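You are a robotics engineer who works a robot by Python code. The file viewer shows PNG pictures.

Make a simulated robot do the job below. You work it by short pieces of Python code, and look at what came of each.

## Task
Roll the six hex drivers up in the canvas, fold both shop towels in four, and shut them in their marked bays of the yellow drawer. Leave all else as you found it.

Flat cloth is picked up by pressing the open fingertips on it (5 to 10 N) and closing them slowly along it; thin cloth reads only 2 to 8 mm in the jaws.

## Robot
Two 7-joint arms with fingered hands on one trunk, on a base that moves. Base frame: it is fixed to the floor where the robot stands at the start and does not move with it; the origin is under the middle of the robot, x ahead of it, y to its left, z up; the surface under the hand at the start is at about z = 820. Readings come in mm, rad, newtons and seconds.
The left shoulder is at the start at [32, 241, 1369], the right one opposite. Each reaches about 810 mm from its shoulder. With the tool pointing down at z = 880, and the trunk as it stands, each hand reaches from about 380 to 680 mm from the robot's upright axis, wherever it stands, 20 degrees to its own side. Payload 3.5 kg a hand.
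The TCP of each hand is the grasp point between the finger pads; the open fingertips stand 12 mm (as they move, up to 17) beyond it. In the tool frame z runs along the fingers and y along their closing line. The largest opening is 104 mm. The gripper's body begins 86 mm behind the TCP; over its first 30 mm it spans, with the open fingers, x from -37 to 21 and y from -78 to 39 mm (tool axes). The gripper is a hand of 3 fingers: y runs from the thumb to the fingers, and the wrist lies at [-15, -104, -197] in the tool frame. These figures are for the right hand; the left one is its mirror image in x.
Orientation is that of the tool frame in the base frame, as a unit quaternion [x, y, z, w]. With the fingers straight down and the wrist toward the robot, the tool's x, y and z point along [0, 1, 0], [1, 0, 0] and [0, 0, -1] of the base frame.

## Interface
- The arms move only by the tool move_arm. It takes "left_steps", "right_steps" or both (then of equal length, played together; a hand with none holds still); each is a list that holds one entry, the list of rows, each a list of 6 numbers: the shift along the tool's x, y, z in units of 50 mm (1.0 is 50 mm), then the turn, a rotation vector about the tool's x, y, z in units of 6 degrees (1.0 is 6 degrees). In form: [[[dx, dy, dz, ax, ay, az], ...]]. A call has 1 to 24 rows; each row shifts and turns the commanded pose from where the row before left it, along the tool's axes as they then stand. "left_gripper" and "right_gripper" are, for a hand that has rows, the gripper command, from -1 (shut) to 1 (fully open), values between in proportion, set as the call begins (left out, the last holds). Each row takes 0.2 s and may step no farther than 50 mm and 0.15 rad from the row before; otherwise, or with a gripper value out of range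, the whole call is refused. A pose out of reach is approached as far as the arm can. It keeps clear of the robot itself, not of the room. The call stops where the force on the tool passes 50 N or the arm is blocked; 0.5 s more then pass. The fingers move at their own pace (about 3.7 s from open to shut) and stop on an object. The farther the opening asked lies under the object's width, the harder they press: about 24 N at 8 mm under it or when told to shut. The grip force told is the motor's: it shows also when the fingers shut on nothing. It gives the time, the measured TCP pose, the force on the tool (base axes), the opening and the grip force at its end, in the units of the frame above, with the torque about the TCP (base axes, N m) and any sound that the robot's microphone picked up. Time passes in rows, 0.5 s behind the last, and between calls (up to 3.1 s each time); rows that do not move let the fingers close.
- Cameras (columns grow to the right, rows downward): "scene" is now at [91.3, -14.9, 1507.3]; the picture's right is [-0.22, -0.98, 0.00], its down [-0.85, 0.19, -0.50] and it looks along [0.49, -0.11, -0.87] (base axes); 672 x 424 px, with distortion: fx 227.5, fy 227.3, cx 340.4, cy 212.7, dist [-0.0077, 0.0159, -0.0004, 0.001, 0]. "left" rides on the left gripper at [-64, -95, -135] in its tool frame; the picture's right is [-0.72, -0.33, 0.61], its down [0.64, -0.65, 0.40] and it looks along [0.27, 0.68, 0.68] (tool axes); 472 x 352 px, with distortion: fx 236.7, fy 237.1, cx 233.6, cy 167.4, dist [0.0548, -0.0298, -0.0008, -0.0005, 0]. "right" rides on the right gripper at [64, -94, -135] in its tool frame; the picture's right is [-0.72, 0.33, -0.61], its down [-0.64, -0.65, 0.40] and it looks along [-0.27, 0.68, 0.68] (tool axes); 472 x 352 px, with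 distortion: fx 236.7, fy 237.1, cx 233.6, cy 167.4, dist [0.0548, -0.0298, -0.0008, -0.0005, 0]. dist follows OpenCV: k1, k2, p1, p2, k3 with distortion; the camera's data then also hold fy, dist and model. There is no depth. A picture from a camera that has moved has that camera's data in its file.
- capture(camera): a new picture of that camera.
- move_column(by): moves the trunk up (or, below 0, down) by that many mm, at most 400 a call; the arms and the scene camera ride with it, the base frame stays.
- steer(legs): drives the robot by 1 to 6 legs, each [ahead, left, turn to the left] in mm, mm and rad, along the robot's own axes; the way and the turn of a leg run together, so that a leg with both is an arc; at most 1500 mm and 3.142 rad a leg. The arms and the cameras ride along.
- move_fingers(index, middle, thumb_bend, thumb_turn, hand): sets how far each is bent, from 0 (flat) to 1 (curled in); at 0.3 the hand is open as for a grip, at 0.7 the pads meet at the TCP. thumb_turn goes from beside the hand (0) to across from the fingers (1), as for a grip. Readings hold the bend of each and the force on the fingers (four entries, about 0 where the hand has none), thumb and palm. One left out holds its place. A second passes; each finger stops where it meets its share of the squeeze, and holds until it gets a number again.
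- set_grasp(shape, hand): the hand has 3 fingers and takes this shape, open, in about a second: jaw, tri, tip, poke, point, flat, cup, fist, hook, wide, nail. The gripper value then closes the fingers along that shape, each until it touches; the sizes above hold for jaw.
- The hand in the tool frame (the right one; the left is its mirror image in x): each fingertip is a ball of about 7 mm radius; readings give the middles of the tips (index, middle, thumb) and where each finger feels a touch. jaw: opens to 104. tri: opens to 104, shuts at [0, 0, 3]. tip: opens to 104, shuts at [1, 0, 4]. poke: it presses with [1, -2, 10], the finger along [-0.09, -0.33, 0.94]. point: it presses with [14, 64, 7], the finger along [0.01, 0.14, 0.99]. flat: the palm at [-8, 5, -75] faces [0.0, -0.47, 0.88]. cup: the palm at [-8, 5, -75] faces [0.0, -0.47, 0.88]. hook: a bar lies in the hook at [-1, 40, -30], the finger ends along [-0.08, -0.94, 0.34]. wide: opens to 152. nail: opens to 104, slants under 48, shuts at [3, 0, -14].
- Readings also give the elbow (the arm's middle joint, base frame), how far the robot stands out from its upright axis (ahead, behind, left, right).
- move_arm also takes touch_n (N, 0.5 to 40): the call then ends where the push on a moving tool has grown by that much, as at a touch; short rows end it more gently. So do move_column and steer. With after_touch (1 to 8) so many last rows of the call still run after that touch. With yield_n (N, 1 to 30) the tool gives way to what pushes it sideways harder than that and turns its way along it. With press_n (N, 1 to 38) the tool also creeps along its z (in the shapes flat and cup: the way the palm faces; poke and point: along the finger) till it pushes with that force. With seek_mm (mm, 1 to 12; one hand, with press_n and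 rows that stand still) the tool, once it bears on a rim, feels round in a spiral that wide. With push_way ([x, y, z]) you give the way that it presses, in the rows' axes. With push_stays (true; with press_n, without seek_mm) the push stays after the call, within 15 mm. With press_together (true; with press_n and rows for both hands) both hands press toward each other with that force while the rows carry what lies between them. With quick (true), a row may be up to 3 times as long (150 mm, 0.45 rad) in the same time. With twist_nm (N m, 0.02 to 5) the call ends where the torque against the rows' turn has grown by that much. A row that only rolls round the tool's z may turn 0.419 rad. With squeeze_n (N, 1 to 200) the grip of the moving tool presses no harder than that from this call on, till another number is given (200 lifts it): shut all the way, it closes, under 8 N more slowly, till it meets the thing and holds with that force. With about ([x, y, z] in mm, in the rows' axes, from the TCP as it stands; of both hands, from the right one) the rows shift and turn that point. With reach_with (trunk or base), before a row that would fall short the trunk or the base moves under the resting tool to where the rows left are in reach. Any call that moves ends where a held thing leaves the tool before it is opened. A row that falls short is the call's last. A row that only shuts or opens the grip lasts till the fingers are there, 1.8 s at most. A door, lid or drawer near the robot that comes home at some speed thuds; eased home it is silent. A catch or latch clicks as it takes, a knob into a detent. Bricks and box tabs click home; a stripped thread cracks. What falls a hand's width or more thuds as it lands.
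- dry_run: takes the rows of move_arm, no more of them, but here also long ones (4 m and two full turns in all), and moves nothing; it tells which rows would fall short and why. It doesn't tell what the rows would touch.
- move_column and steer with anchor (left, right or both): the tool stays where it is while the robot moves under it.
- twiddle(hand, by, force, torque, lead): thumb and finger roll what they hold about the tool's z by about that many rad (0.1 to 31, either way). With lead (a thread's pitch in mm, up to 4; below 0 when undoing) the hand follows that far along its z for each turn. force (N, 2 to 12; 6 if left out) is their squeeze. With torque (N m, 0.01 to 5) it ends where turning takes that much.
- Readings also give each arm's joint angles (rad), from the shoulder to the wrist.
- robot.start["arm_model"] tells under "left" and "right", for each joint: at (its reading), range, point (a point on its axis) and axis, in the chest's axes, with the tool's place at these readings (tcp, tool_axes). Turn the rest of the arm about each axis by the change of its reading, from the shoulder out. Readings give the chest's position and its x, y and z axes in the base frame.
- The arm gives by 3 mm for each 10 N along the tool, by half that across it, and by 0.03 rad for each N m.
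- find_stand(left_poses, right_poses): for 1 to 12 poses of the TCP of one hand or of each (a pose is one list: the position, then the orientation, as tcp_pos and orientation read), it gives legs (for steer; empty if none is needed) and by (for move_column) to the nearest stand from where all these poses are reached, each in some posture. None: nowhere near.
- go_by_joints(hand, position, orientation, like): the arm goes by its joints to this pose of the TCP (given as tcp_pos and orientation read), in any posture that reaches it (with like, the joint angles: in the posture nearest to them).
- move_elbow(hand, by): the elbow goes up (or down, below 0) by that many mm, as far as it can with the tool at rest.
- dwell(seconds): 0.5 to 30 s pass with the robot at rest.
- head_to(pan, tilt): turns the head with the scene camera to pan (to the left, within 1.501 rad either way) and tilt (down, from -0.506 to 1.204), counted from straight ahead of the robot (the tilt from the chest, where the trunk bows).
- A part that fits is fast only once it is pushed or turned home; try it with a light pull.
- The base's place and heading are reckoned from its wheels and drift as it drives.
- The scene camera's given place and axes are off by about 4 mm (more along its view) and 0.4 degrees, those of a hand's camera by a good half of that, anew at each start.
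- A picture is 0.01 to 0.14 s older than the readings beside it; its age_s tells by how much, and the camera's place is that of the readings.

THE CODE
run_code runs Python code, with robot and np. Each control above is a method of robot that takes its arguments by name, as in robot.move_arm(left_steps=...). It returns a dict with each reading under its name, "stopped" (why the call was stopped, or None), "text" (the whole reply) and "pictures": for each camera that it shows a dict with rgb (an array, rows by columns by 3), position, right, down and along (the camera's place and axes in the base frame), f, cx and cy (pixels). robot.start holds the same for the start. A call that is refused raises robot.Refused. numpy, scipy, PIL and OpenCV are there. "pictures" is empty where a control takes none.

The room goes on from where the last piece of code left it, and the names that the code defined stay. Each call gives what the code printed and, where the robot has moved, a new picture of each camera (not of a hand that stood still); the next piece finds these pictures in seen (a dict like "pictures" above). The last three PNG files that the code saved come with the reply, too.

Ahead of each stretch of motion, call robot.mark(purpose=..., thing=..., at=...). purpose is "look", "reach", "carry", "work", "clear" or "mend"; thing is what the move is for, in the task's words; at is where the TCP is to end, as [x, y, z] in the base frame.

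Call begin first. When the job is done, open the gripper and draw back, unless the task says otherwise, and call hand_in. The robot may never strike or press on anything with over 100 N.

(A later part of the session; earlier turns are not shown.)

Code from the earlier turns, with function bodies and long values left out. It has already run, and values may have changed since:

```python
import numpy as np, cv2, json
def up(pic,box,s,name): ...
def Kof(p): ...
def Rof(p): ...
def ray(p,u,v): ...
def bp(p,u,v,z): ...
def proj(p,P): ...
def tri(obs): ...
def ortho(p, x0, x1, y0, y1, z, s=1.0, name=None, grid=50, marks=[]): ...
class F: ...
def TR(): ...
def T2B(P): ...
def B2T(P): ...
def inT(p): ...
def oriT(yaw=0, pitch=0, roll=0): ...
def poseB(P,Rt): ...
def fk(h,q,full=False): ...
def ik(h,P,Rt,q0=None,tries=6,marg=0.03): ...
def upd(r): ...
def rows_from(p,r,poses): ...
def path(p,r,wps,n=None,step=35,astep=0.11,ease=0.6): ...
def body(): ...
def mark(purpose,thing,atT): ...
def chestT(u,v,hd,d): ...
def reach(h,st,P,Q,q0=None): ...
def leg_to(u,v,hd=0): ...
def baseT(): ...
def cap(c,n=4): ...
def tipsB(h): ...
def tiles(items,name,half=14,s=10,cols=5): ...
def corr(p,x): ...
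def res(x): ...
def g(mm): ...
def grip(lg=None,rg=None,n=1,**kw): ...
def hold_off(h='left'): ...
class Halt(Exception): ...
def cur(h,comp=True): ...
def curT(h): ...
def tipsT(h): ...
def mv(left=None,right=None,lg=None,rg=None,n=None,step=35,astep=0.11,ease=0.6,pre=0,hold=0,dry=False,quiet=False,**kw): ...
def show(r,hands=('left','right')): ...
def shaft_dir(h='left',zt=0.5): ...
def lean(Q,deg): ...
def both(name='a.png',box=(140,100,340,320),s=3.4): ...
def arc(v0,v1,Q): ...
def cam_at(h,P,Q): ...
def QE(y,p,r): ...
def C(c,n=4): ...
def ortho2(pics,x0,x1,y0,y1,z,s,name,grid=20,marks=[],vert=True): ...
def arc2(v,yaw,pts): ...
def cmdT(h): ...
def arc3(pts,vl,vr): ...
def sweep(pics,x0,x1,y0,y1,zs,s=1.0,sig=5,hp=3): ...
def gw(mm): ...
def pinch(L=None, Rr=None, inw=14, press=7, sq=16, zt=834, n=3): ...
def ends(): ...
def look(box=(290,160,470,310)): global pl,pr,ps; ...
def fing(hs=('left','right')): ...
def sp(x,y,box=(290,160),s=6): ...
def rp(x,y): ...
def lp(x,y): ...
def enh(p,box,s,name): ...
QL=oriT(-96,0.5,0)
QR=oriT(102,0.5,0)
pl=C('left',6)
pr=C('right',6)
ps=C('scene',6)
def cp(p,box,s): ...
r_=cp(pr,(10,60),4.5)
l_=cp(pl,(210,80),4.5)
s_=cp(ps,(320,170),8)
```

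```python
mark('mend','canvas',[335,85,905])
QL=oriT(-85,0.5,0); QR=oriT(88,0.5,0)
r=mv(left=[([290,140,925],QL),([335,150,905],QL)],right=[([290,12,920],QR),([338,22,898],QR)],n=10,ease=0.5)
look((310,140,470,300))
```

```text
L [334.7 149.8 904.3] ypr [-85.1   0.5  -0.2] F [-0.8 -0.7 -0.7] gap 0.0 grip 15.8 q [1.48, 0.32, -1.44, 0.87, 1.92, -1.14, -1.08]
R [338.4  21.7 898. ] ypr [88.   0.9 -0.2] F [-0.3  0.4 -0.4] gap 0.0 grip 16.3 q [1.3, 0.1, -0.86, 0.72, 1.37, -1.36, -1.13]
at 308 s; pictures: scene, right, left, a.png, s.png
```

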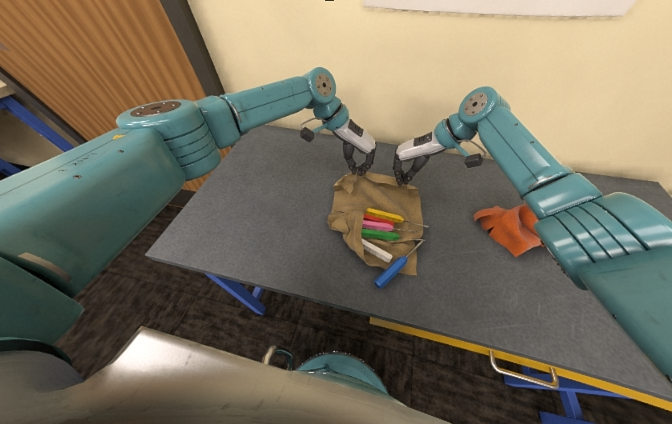

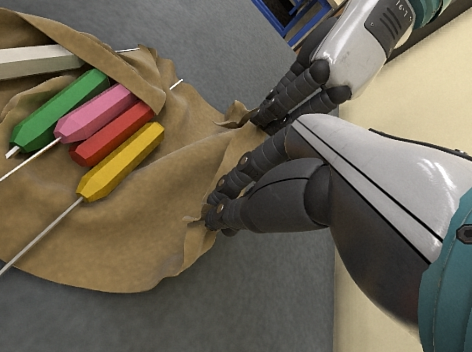

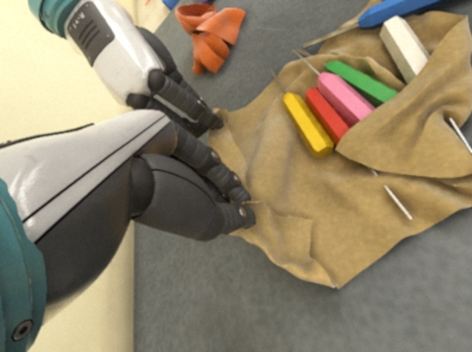

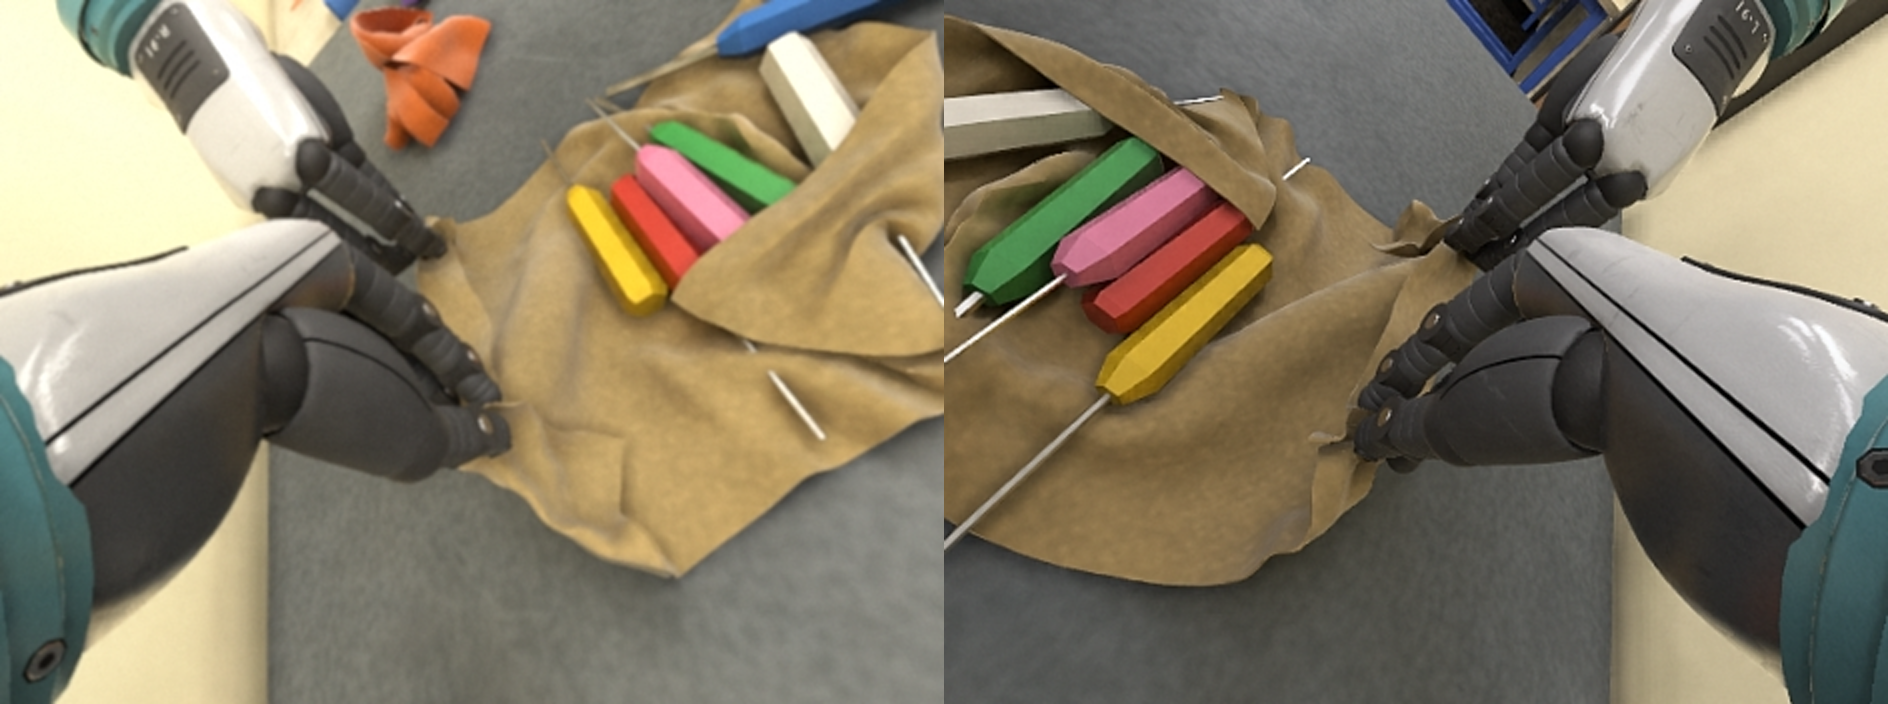

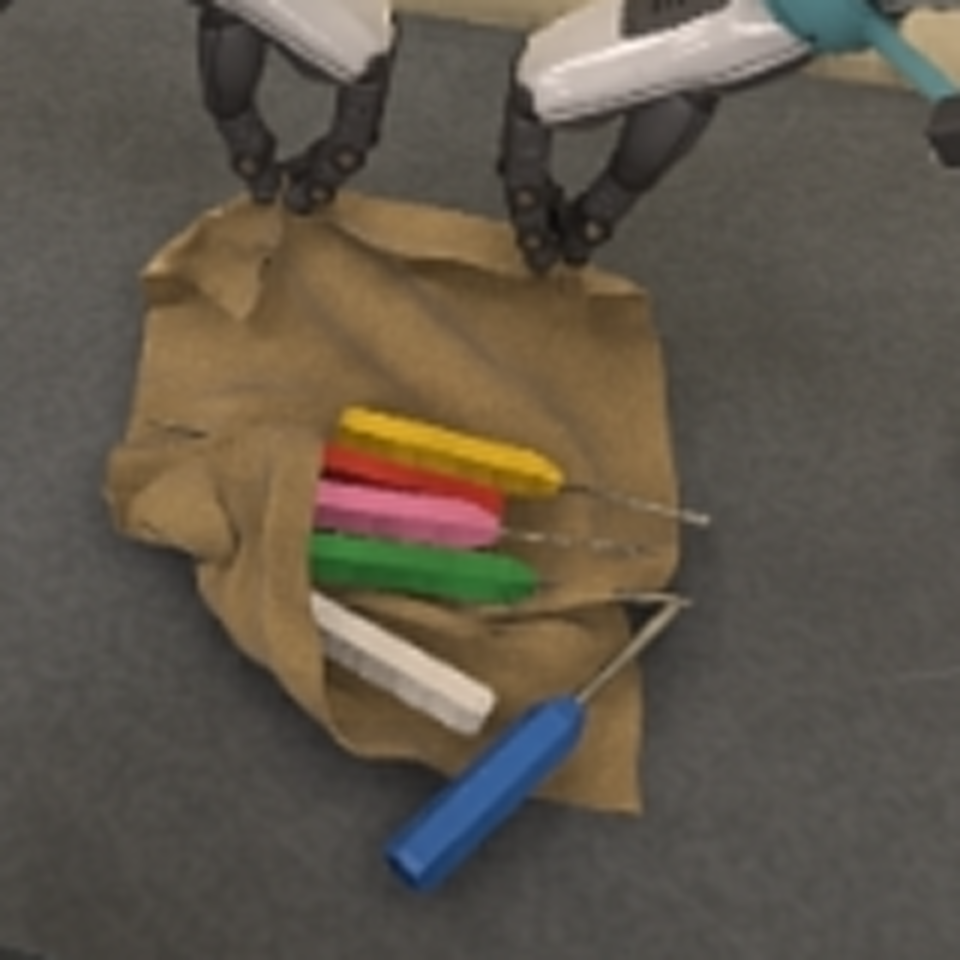

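```python
mark('mend','canvas',[412,45,838])
QL=oriT(-84,0.5,0); QR=oriT(84,0.5,0)
r=mv(left=[([335,112,880],QL)],right=[([335,-17,875],QR)],n=5,ease=0.3,quiet=True)
r=upd(robot.steer(legs=[leg_to(-204,70,0)])); show(r); print(baseT())
r=mv(left=[([418,112,840],QL)],right=[([412,-17,840],QR)],n=6,ease=0.5)
look((310,130,480,310))
```

```text
L [397.6 111.1 880.3] ypr [-83.7   0.5   0.2] F [-0.4  0.1 -0.8] gap 0.0 grip 16.3 q [1.45, 0.21, -1.48, 0.79, 1.92, -1.06, -1.06]
R [396.7 -17.9 874.9] ypr [84.   0.2  0.2] F [-0.4  0.5  0.7] gap 0.0 grip 15.7 q [1.21, 0.21, -0.84, 0.83, 1.37, -1.34, -1.1]
(array([-203.5,   63.3]), np.float64(0.034702147913848215))
L [415.3 111.4 845.3] ypr [-83.8   0.4   0.1] F [-1.  -0.4 -0.5] gap 0.0 grip 15.9 q [1.41, -0.05, -1.41, 0.23, 1.98, -1.14, -1.4]
R [411.7 -17.4 840. ] ypr [84.1  0.6  0.2] F [-0.6  0.6 -0.4] gap 0.0 grip 15.6 q [1.27, 0.08, -0.82, 0.48, 1.38, -1.27, -1.32]
  > left hand out of reach, approached as far as the arm can: row 6 (row 6: the arm is stretched; short by 6.0 mm and 0.0 rad)
Traceback (most recent call last):
  File "code100", line 6, in <module>
    r=mv(left=[([418,112,840],QL)],right=[([412,-17,840],QR)],n=6,ease=0.5)
  File "code24", line 24, in mv
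    if short: raise Halt('short')
              ^^^^^^^^^^^^^^^^^^^
Halt: short
at 312 s; pictures: scene, right, left
```

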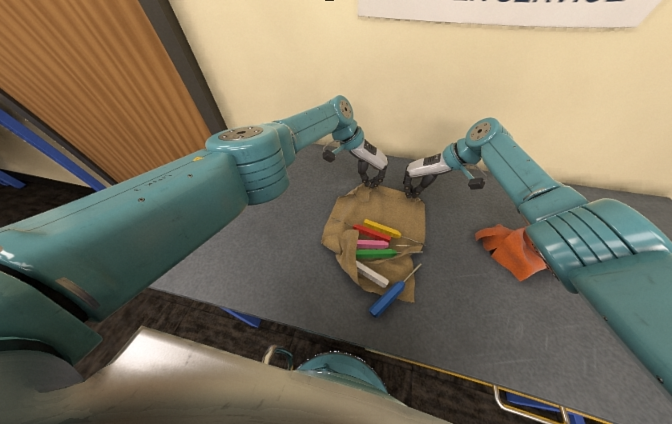

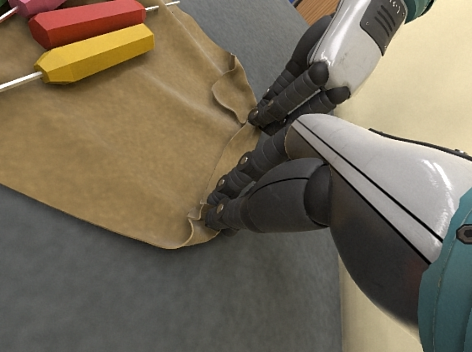

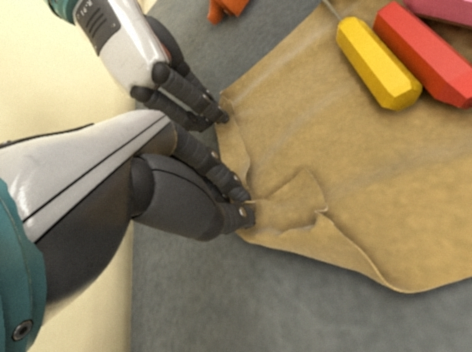

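```python
look((300,150,470,330))
ortho2([ps],20,480,-120,260,826,2.2,'o.png')
```

```text
at 312 s; pictures: a.png, s.png, o.png
```

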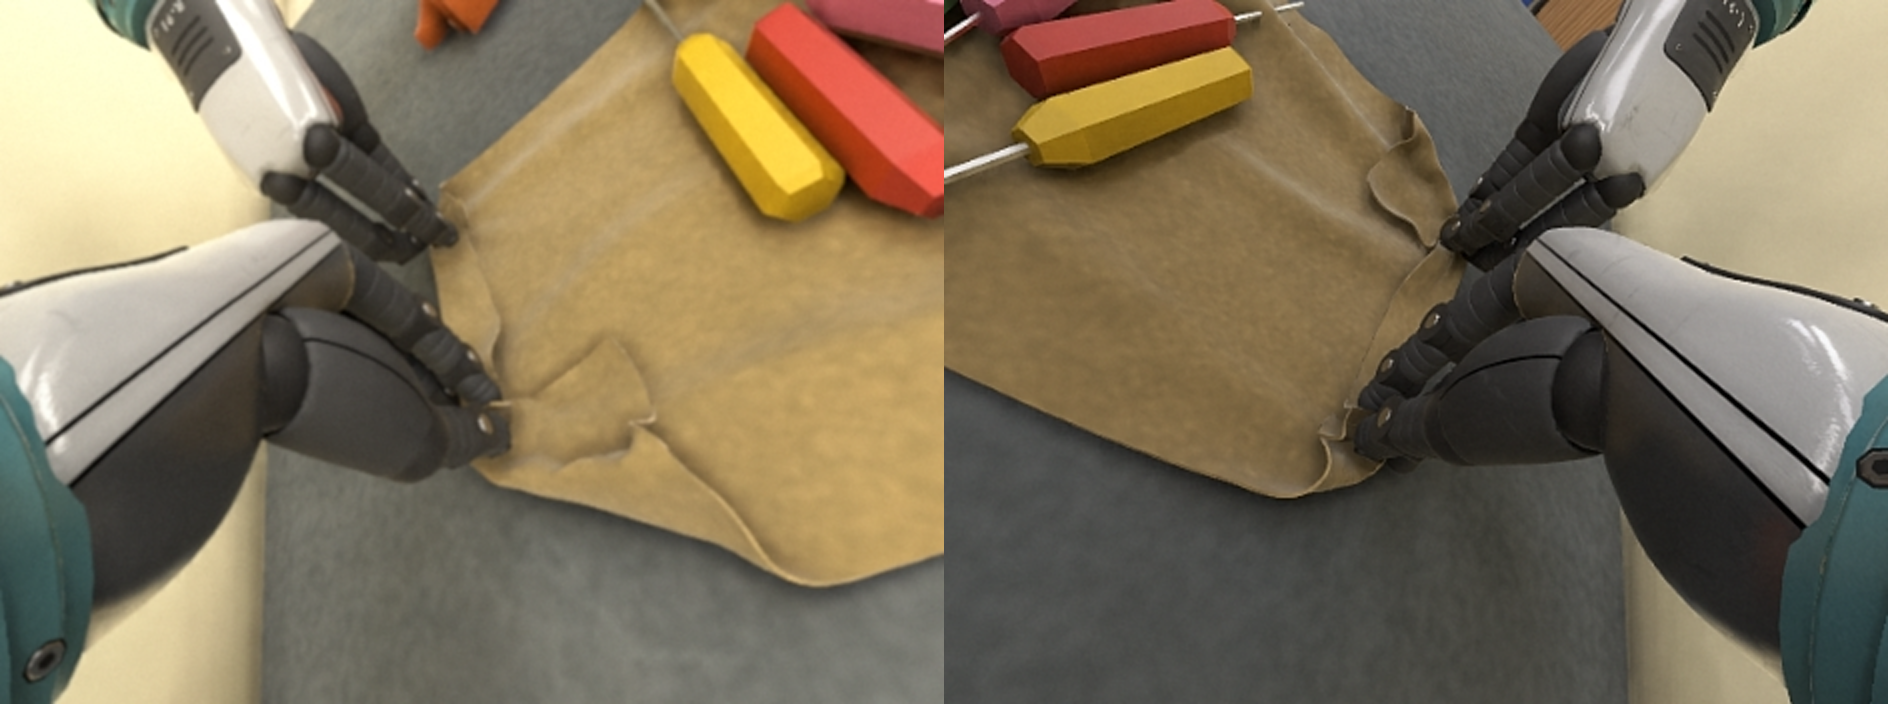

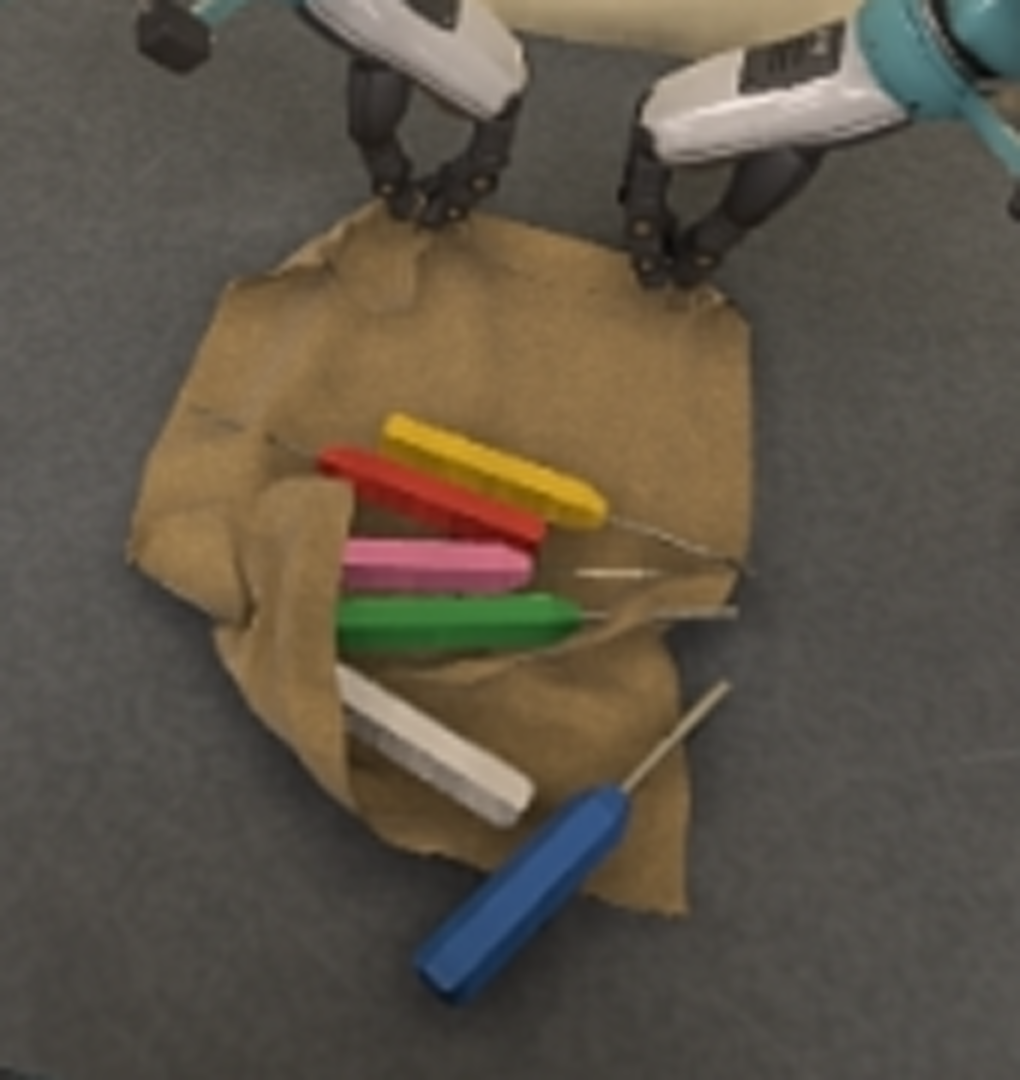

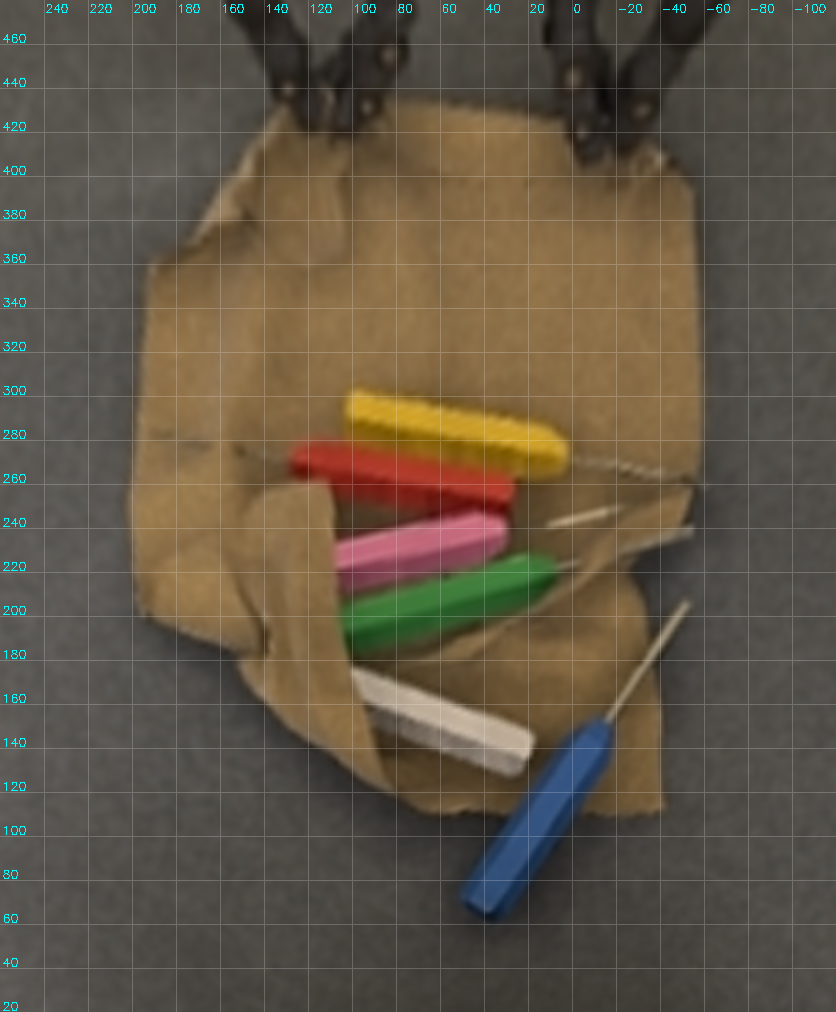

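```python
QL=curT('left')[1]; QR=curT('right')[1]
mark('clear','canvas',[405,45,880])
r=mv(left=[([411,111,848],QL)],right=[([411,-17,843],QR)],n=3,lg=g(36),rg=g(36),ease=0,quiet=True)
mark('mend','blue hex driver',[106,16,900])
kw=dict(left=[([400,115,885],QL),([260,110,925],oriT(-100,0,0)),([108,22,905],oriT(-120,0,0))],right=[([402,-22,885],QR),([340,-110,930],oriT(55,0,0)),([255,-150,940],oriT(30,0,0))])
mv(**kw,dry=True)
r=mv(**kw,n=16)
look((300,150,470,330))
```

```text
12 rows every row is in reach
left fingertips at the last pose, as now bent (base frame): [[634.0, -133.0, 902.0], [644.0, -147.0, 902.0], [679.0, -108.0, 903.0]]
right fingertips at the last pose, as now bent (base frame): [[744.0, -333.0, 935.0], [746.0, -350.0, 935.0], [694.0, -344.0, 936.0]]
L [107.7  23.6 905.5] ypr [-120.4    0.1   -0.1] F [-0.6 -0.4 -0.3] gap 36.3 grip 0.0 q [1.47, 0.35, -1.64, 1.92, 1.68, -0.97, -0.64]
R [ 255.4 -149.3  938.8] ypr [29.9 -0.4  0.1] F [-0.3  0.4 -0.2] gap 36.3 grip 0.0 q [0.72, 0.95, -0.61, 2.2, 0.94, -1.31, 0.38]
at 317 s; pictures: scene, right, left, a.png, s.png
```

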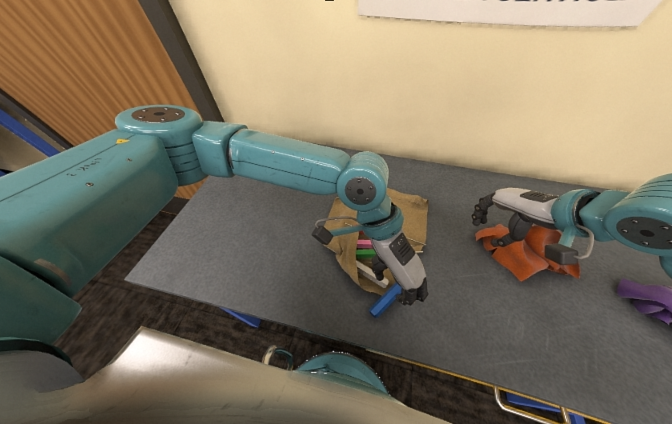

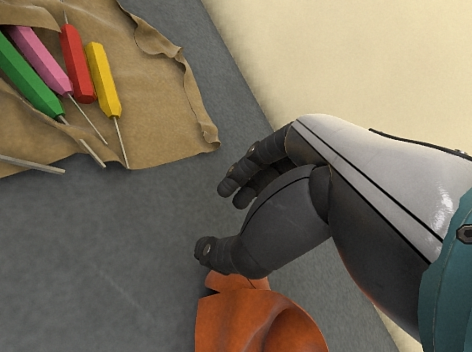

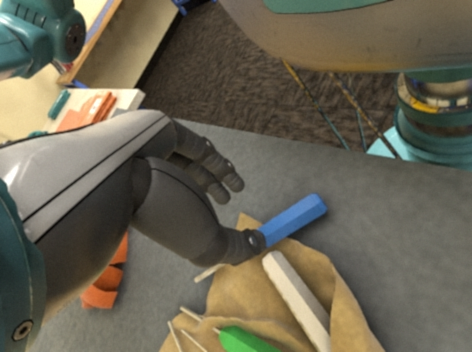

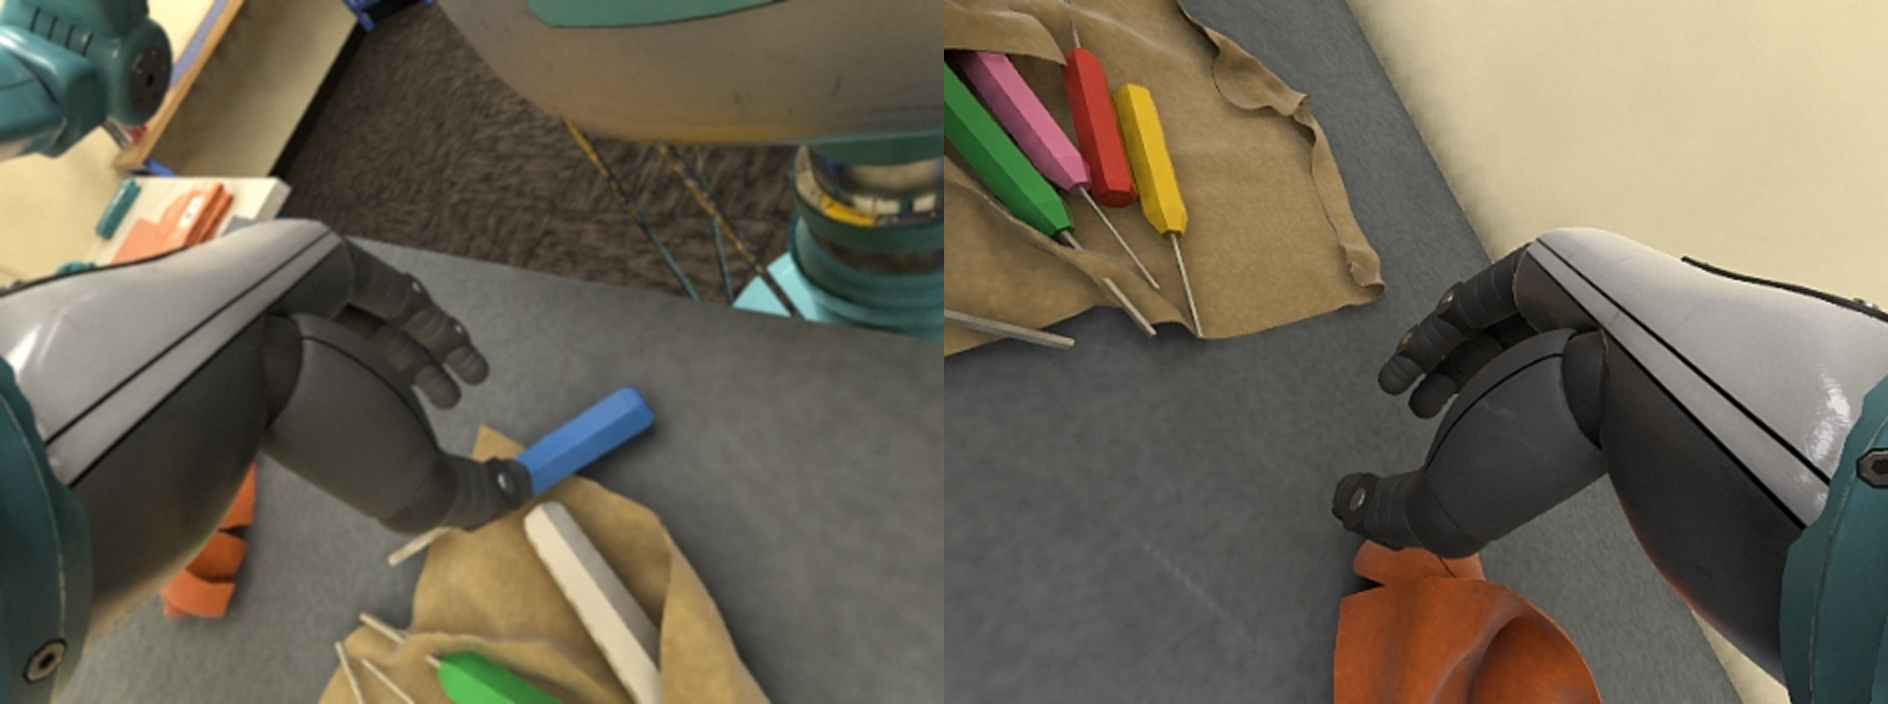

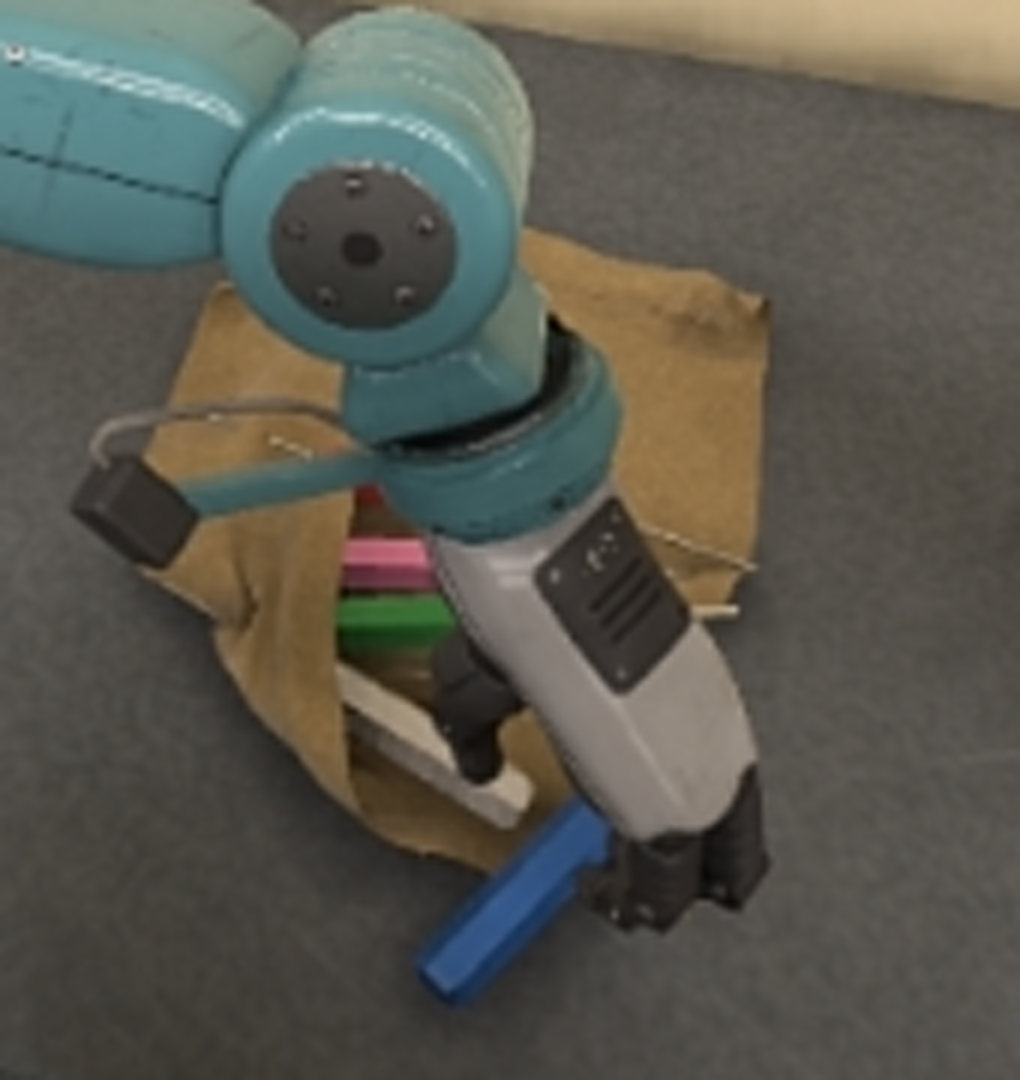

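```python
ortho2([pl],40,240,-70,130,833,4.5,'o.png',grid=10)
ortho2([pr],170,450,-80,220,833,3.5,'o2.png',grid=20)
```

```text
at 317 s; pictures: o.png, o2.png
```

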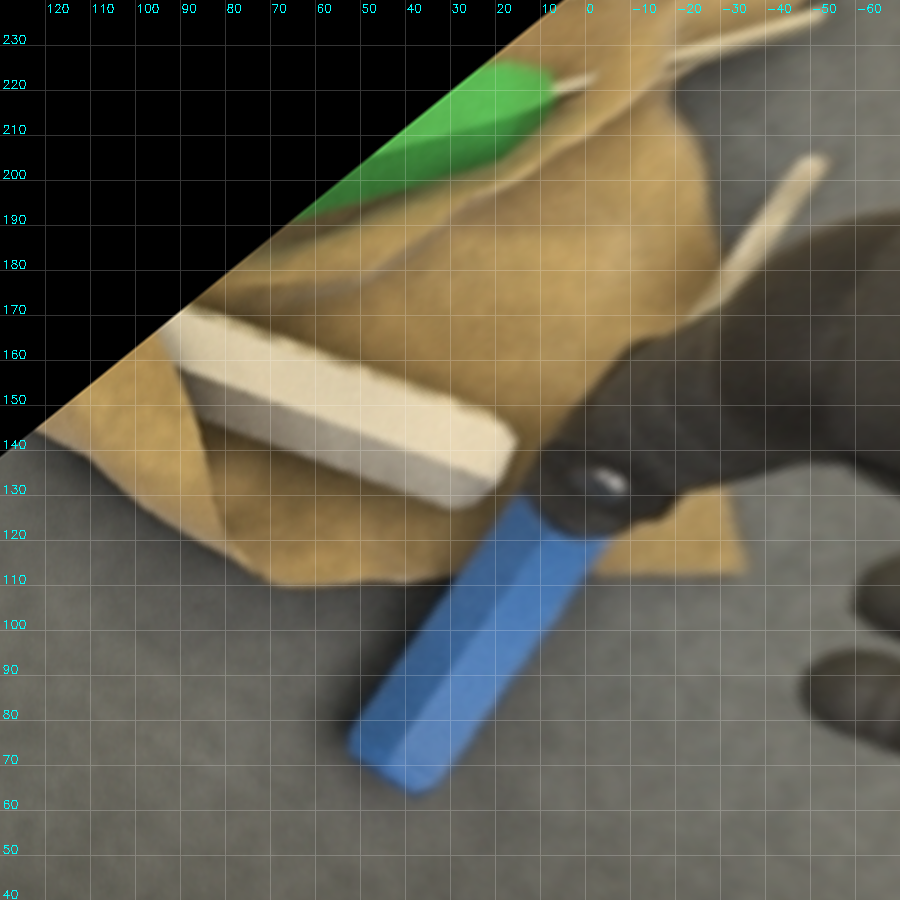

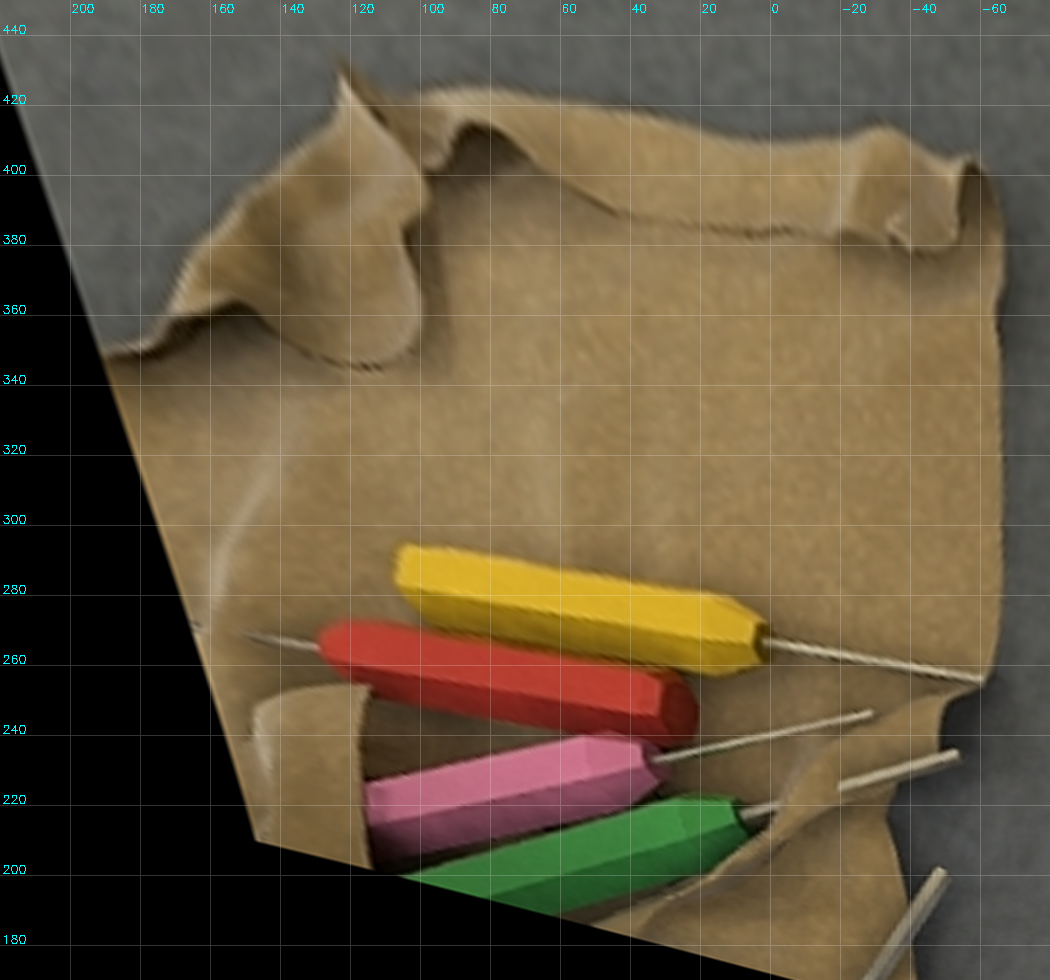

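```python
Q=oriT(-124.6,0,0)
mark('mend','blue hex driver',[104,18,835])
r=mv(left=[([104,18.5,865],Q),([103.6,18,835],Q)],n=6,ease=0.5,quiet=True)
r=grip(lg=-1,n=3,squeeze_n=18); fing(['left'])
r=mv(left=[([103.6,16,862],Q)],n=4,ease=0.5); fing(['left'])
pl=C('left',2); up(pl,(100,100,400,330),3,'l.png')
```

```text
L [103.8  17.6 835.6] ypr [-124.3   -0.1   -0.1] F [-0.4 -1.   0.5] gap 16.8 grip 17.2 q [1.33, 0.3, -1.7, 1.78, 1.63, -0.93, -0.81]
left bend [0.65, 0.65, 0.62, 1.0] ff [9.1, 5.6, 0.1, 0.0, 14.5, 0.0] tips [[-4.6, 13.9, 2.9], [10.9, 13.5, 3.8], [-0.7, -17.9, 2.5]] touch [[-5.8, 10.2, 2.1], [10.8, 8.9, 1.8], [-0.3, -13.9, 4.8]]
L [104.1  16.3 861.7] ypr [-124.6    0.1    0.1] F [-0.4  0.  -1.6] gap 16.4 grip 17.7 q [1.39, 0.3, -1.68, 1.82, 1.66, -0.95, -0.78]
left bend [0.66, 0.65, 0.62, 1.0] ff [8.9, 5.7, 0.0, 0.0, 13.9, 0.0] tips [[-4.6, 13.9, 2.9], [10.9, 13.5, 3.8], [-0.7, -17.9, 2.5]] touch [[-5.8, 10.2, 1.7], [10.5, 8.7, 1.5], [0.3, -13.7, 4.9]]
at 321 s; pictures: scene, left, l.png
```

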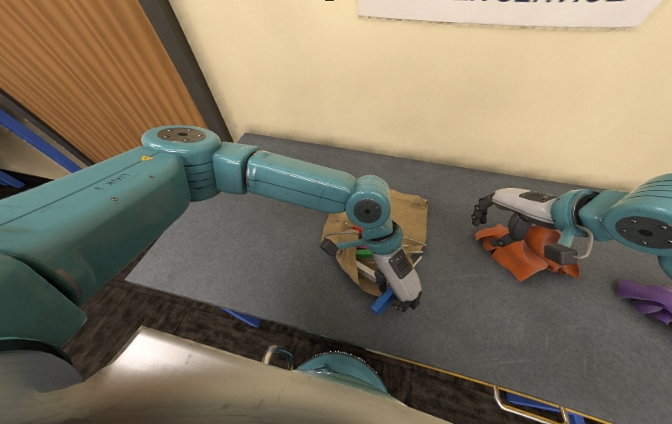

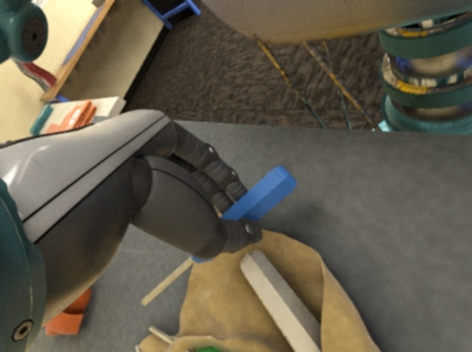

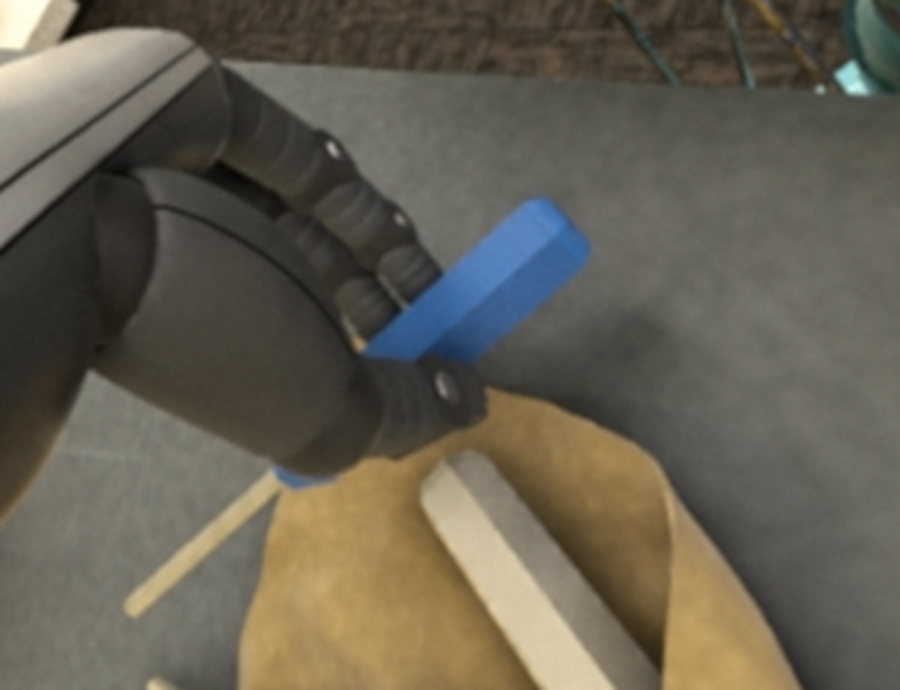

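```python
mark('mend','blue hex driver',[332,13,838])
Q=oriT(0,0,0)
r=mv(left=[([135,18,888],oriT(-108,0,0)),([235,20,895],oriT(-55,0,0)),([322,14,878],oriT(-5,0,0)),([332,13,850],Q)],n=22,ease=0.4,astep=0.13,quiet=True)
r=mv(left=[([332,13,837],Q)],n=3,ease=0.3,touch_n=4); fing(['left'])
pl=C('left',2); ps=C('scene',2); up(pl,(100,100,400,330),3,'l.png')
```

```text
L [332.1  13.4 837. ] ypr [0.1 0.1 0.2] F [-1.9 -0.7 -0.5] gap 16.4 grip 18.2 q [1.26, 0.04, -1.54, 1.37, 0.5, -1.37, 1.43]
left bend [0.66, 0.65, 0.62, 1.0] ff [8.9, 5.6, 0.0, 0.0, 13.9, 0.1] tips [[-4.6, 13.9, 2.9], [10.9, 13.5, 3.8], [-0.7, -17.9, 2.5]] touch [[-5.7, 10.3, 1.9], [9.9, 8.8, 2.1], [0.1, -13.4, 5.6]]
at 327 s; pictures: scene, left, l.png
```

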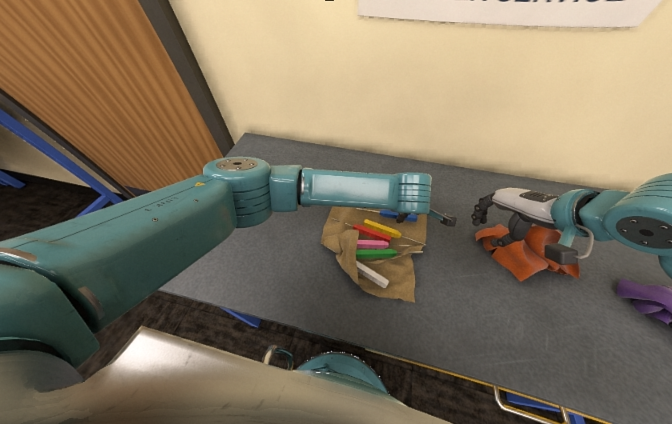

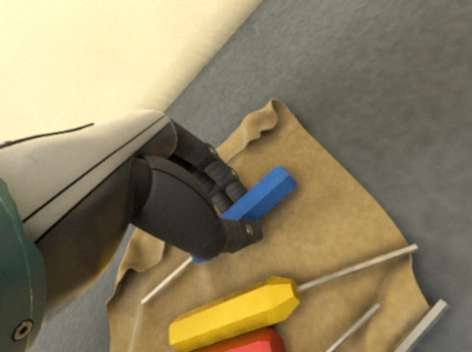

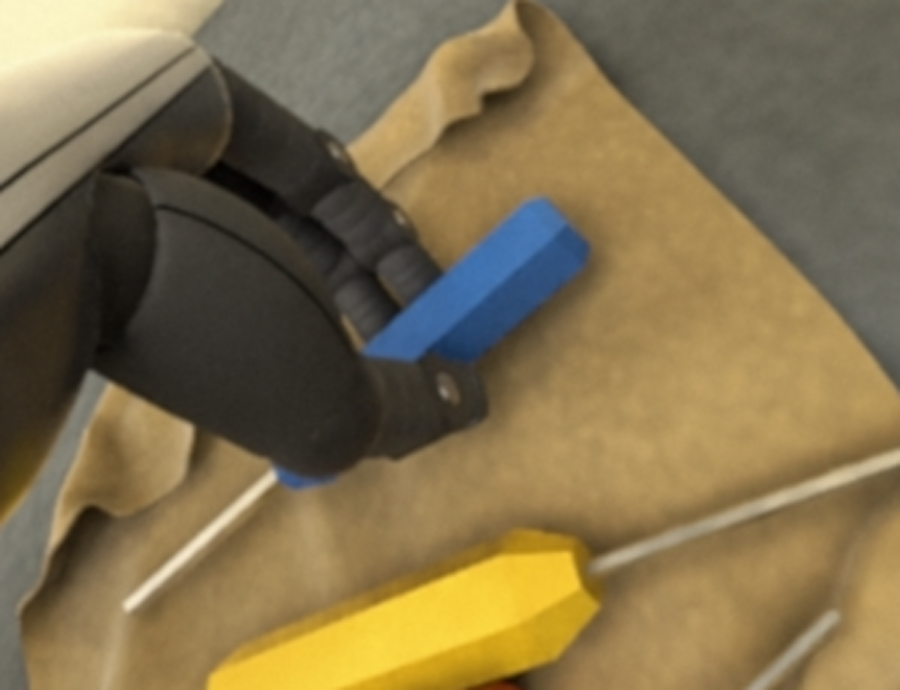

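```python
r=grip(lg=g(29),n=1)
Q=oriT(-10.7,0,0); y=Q.apply([0,1,0])
V=np.array([281.5,80,0])-11.7*y   # groove between red and yellow
P=V+21.5*y
mark('mend','yellow hex driver',[P[0]+11,P[1],836])
r=mv(left=[([332,13,858],oriT(0,0,0)),([315,45,868],oriT(-6,0,0)),([P[0],P[1],858],Q)],n=8,ease=0.4)
pl=C('left',2); ortho2([pl],220,360,-20,160,843,5,'o.png',grid=10,marks=[V]); print(tipsT('left'),V)
```

```text
L [332.1  13.4 837.4] ypr [0.1 0.1 0.2] F [-1.6 -0.5 -0.3] gap 26.5 grip 0.0 q [1.26, 0.04, -1.54, 1.37, 0.49, -1.38, 1.43]
L [290.4  78.5 858. ] ypr [-10.7  -0.4  -0.1] F [ 0.  -0.5  0.2] gap 26.7 grip 0.1 q [1.29, 0.36, -1.57, 1.81, 0.52, -1.35, 1.36]
[[310.6  68.5 854.2]
 [313.1  85.7 854.4]
 [267.5  83.1 854.6]] [270.   82.2   0. ]
at 331 s; pictures: scene, left, o.png
```

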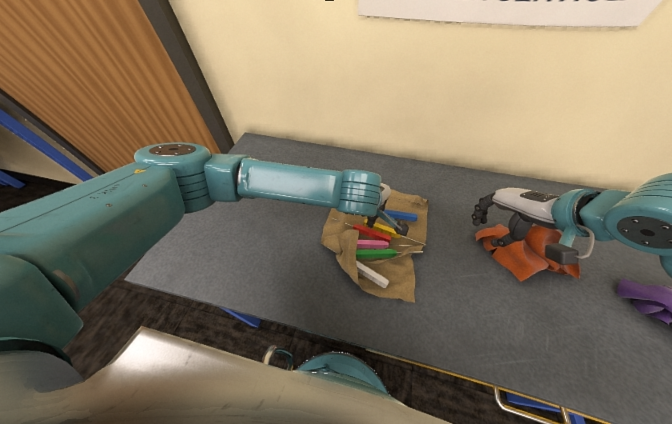

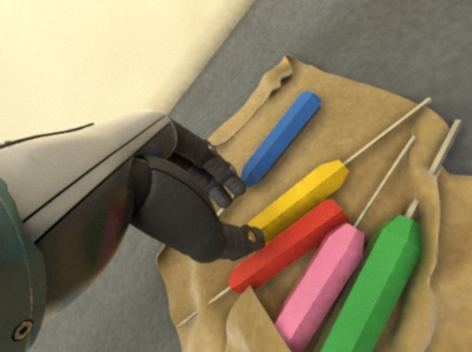

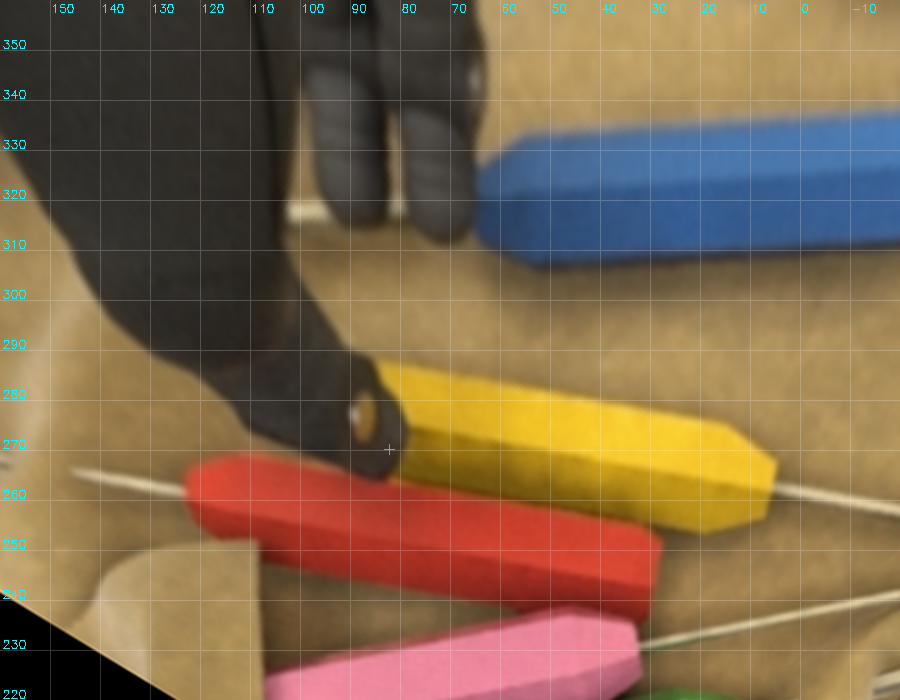

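```python
P0=np.array([293.5,82,848.]); P1=P0+9*y; P1[2]=836
r=mv(left=[(P0,Q),(P0+[3.5,-.5,-3],Q),(P1,Q)],n=6,ease=0,touch_n=7); fing(['left'])
```

```text
L [302.7  79.9 835.6] ypr [-10.8   0.3   0.2] F [-1.3  0.2  0.7] gap 27.3 grip 0.0 q [1.26, 0.34, -1.58, 1.72, 0.51, -1.29, 1.33]
left bend [0.59, 0.59, 0.59, 1.0] ff [0.2, 0.2, 0.0, 0.0, 0.1, 0.0] tips [[-6.0, 21.7, 3.9], [11.3, 20.9, 3.7], [0.3, -23.4, 3.3]] touch [[-5.7, 10.3, 1.9], [9.9, 8.8, 2.1], [0.1, -13.4, 5.6]]
at 332 s; pictures: scene, left
```

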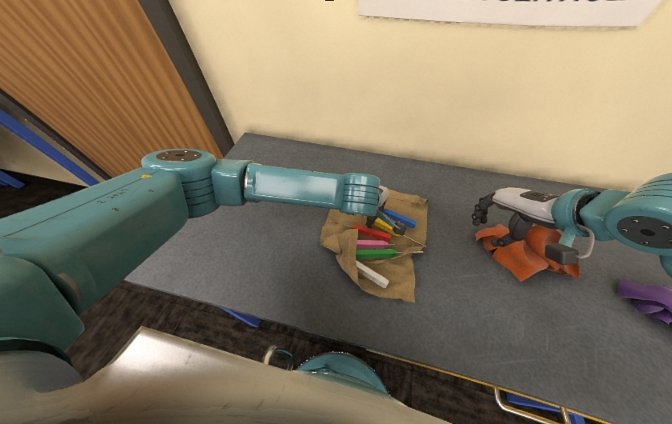

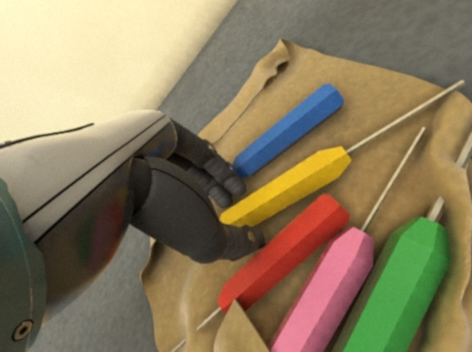

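```python
r=grip(lg=-1,n=2,squeeze_n=16); fing(['left'])
mark('mend','yellow hex driver',[303,148,837])
Q2=oriT(-2,0,0)
r=mv(left=[([305,100,840],Q),([306,135,840],oriT(-6,0,0)),([304,148,836.5],Q2)],n=8,ease=0.4); fing(['left'])
pl=C('left',2); ps=C('scene',2); ortho2([pl],180,400,-70,210,833,3.5,'o.png',grid=20)
```

```text
L [302.6  80.  835.8] ypr [-10.8   0.5   0.1] F [-1.5  0.1  1. ] gap 17.2 grip 16.3 q [1.26, 0.34, -1.58, 1.72, 0.52, -1.29, 1.33]
left bend [0.65, 0.63, 0.63, 1.0] ff [9.6, 5.4, 0.1, 0.1, 13.9, 0.0] tips [[-4.5, 13.9, 4.0], [10.3, 16.3, 3.7], [-0.4, -18.0, 3.0]] touch [[-5.5, 9.6, 2.4], [10.9, 11.8, 2.8], [-2.0, -13.1, 5.6]]
L [304.4 148.3 836.6] ypr [-1.7 -0.4 -0.2] F [-0.7  0.2 -1.2] gap 16.6 grip 16.2 q [1.24, 0.51, -1.56, 1.84, 0.47, -1.34, 1.43]
left bend [0.66, 0.64, 0.63, 1.0] ff [8.7, 5.0, 0.0, 0.1, 13.7, 0.0] tips [[-4.9, 12.3, 3.0], [10.2, 15.0, 4.4], [-0.4, -18.0, 3.0]] touch [[-4.4, 8.8, 2.4], [10.7, 10.6, 2.0], [-0.6, -12.9, 5.2]]
at 336 s; pictures: scene, left, o.png
```

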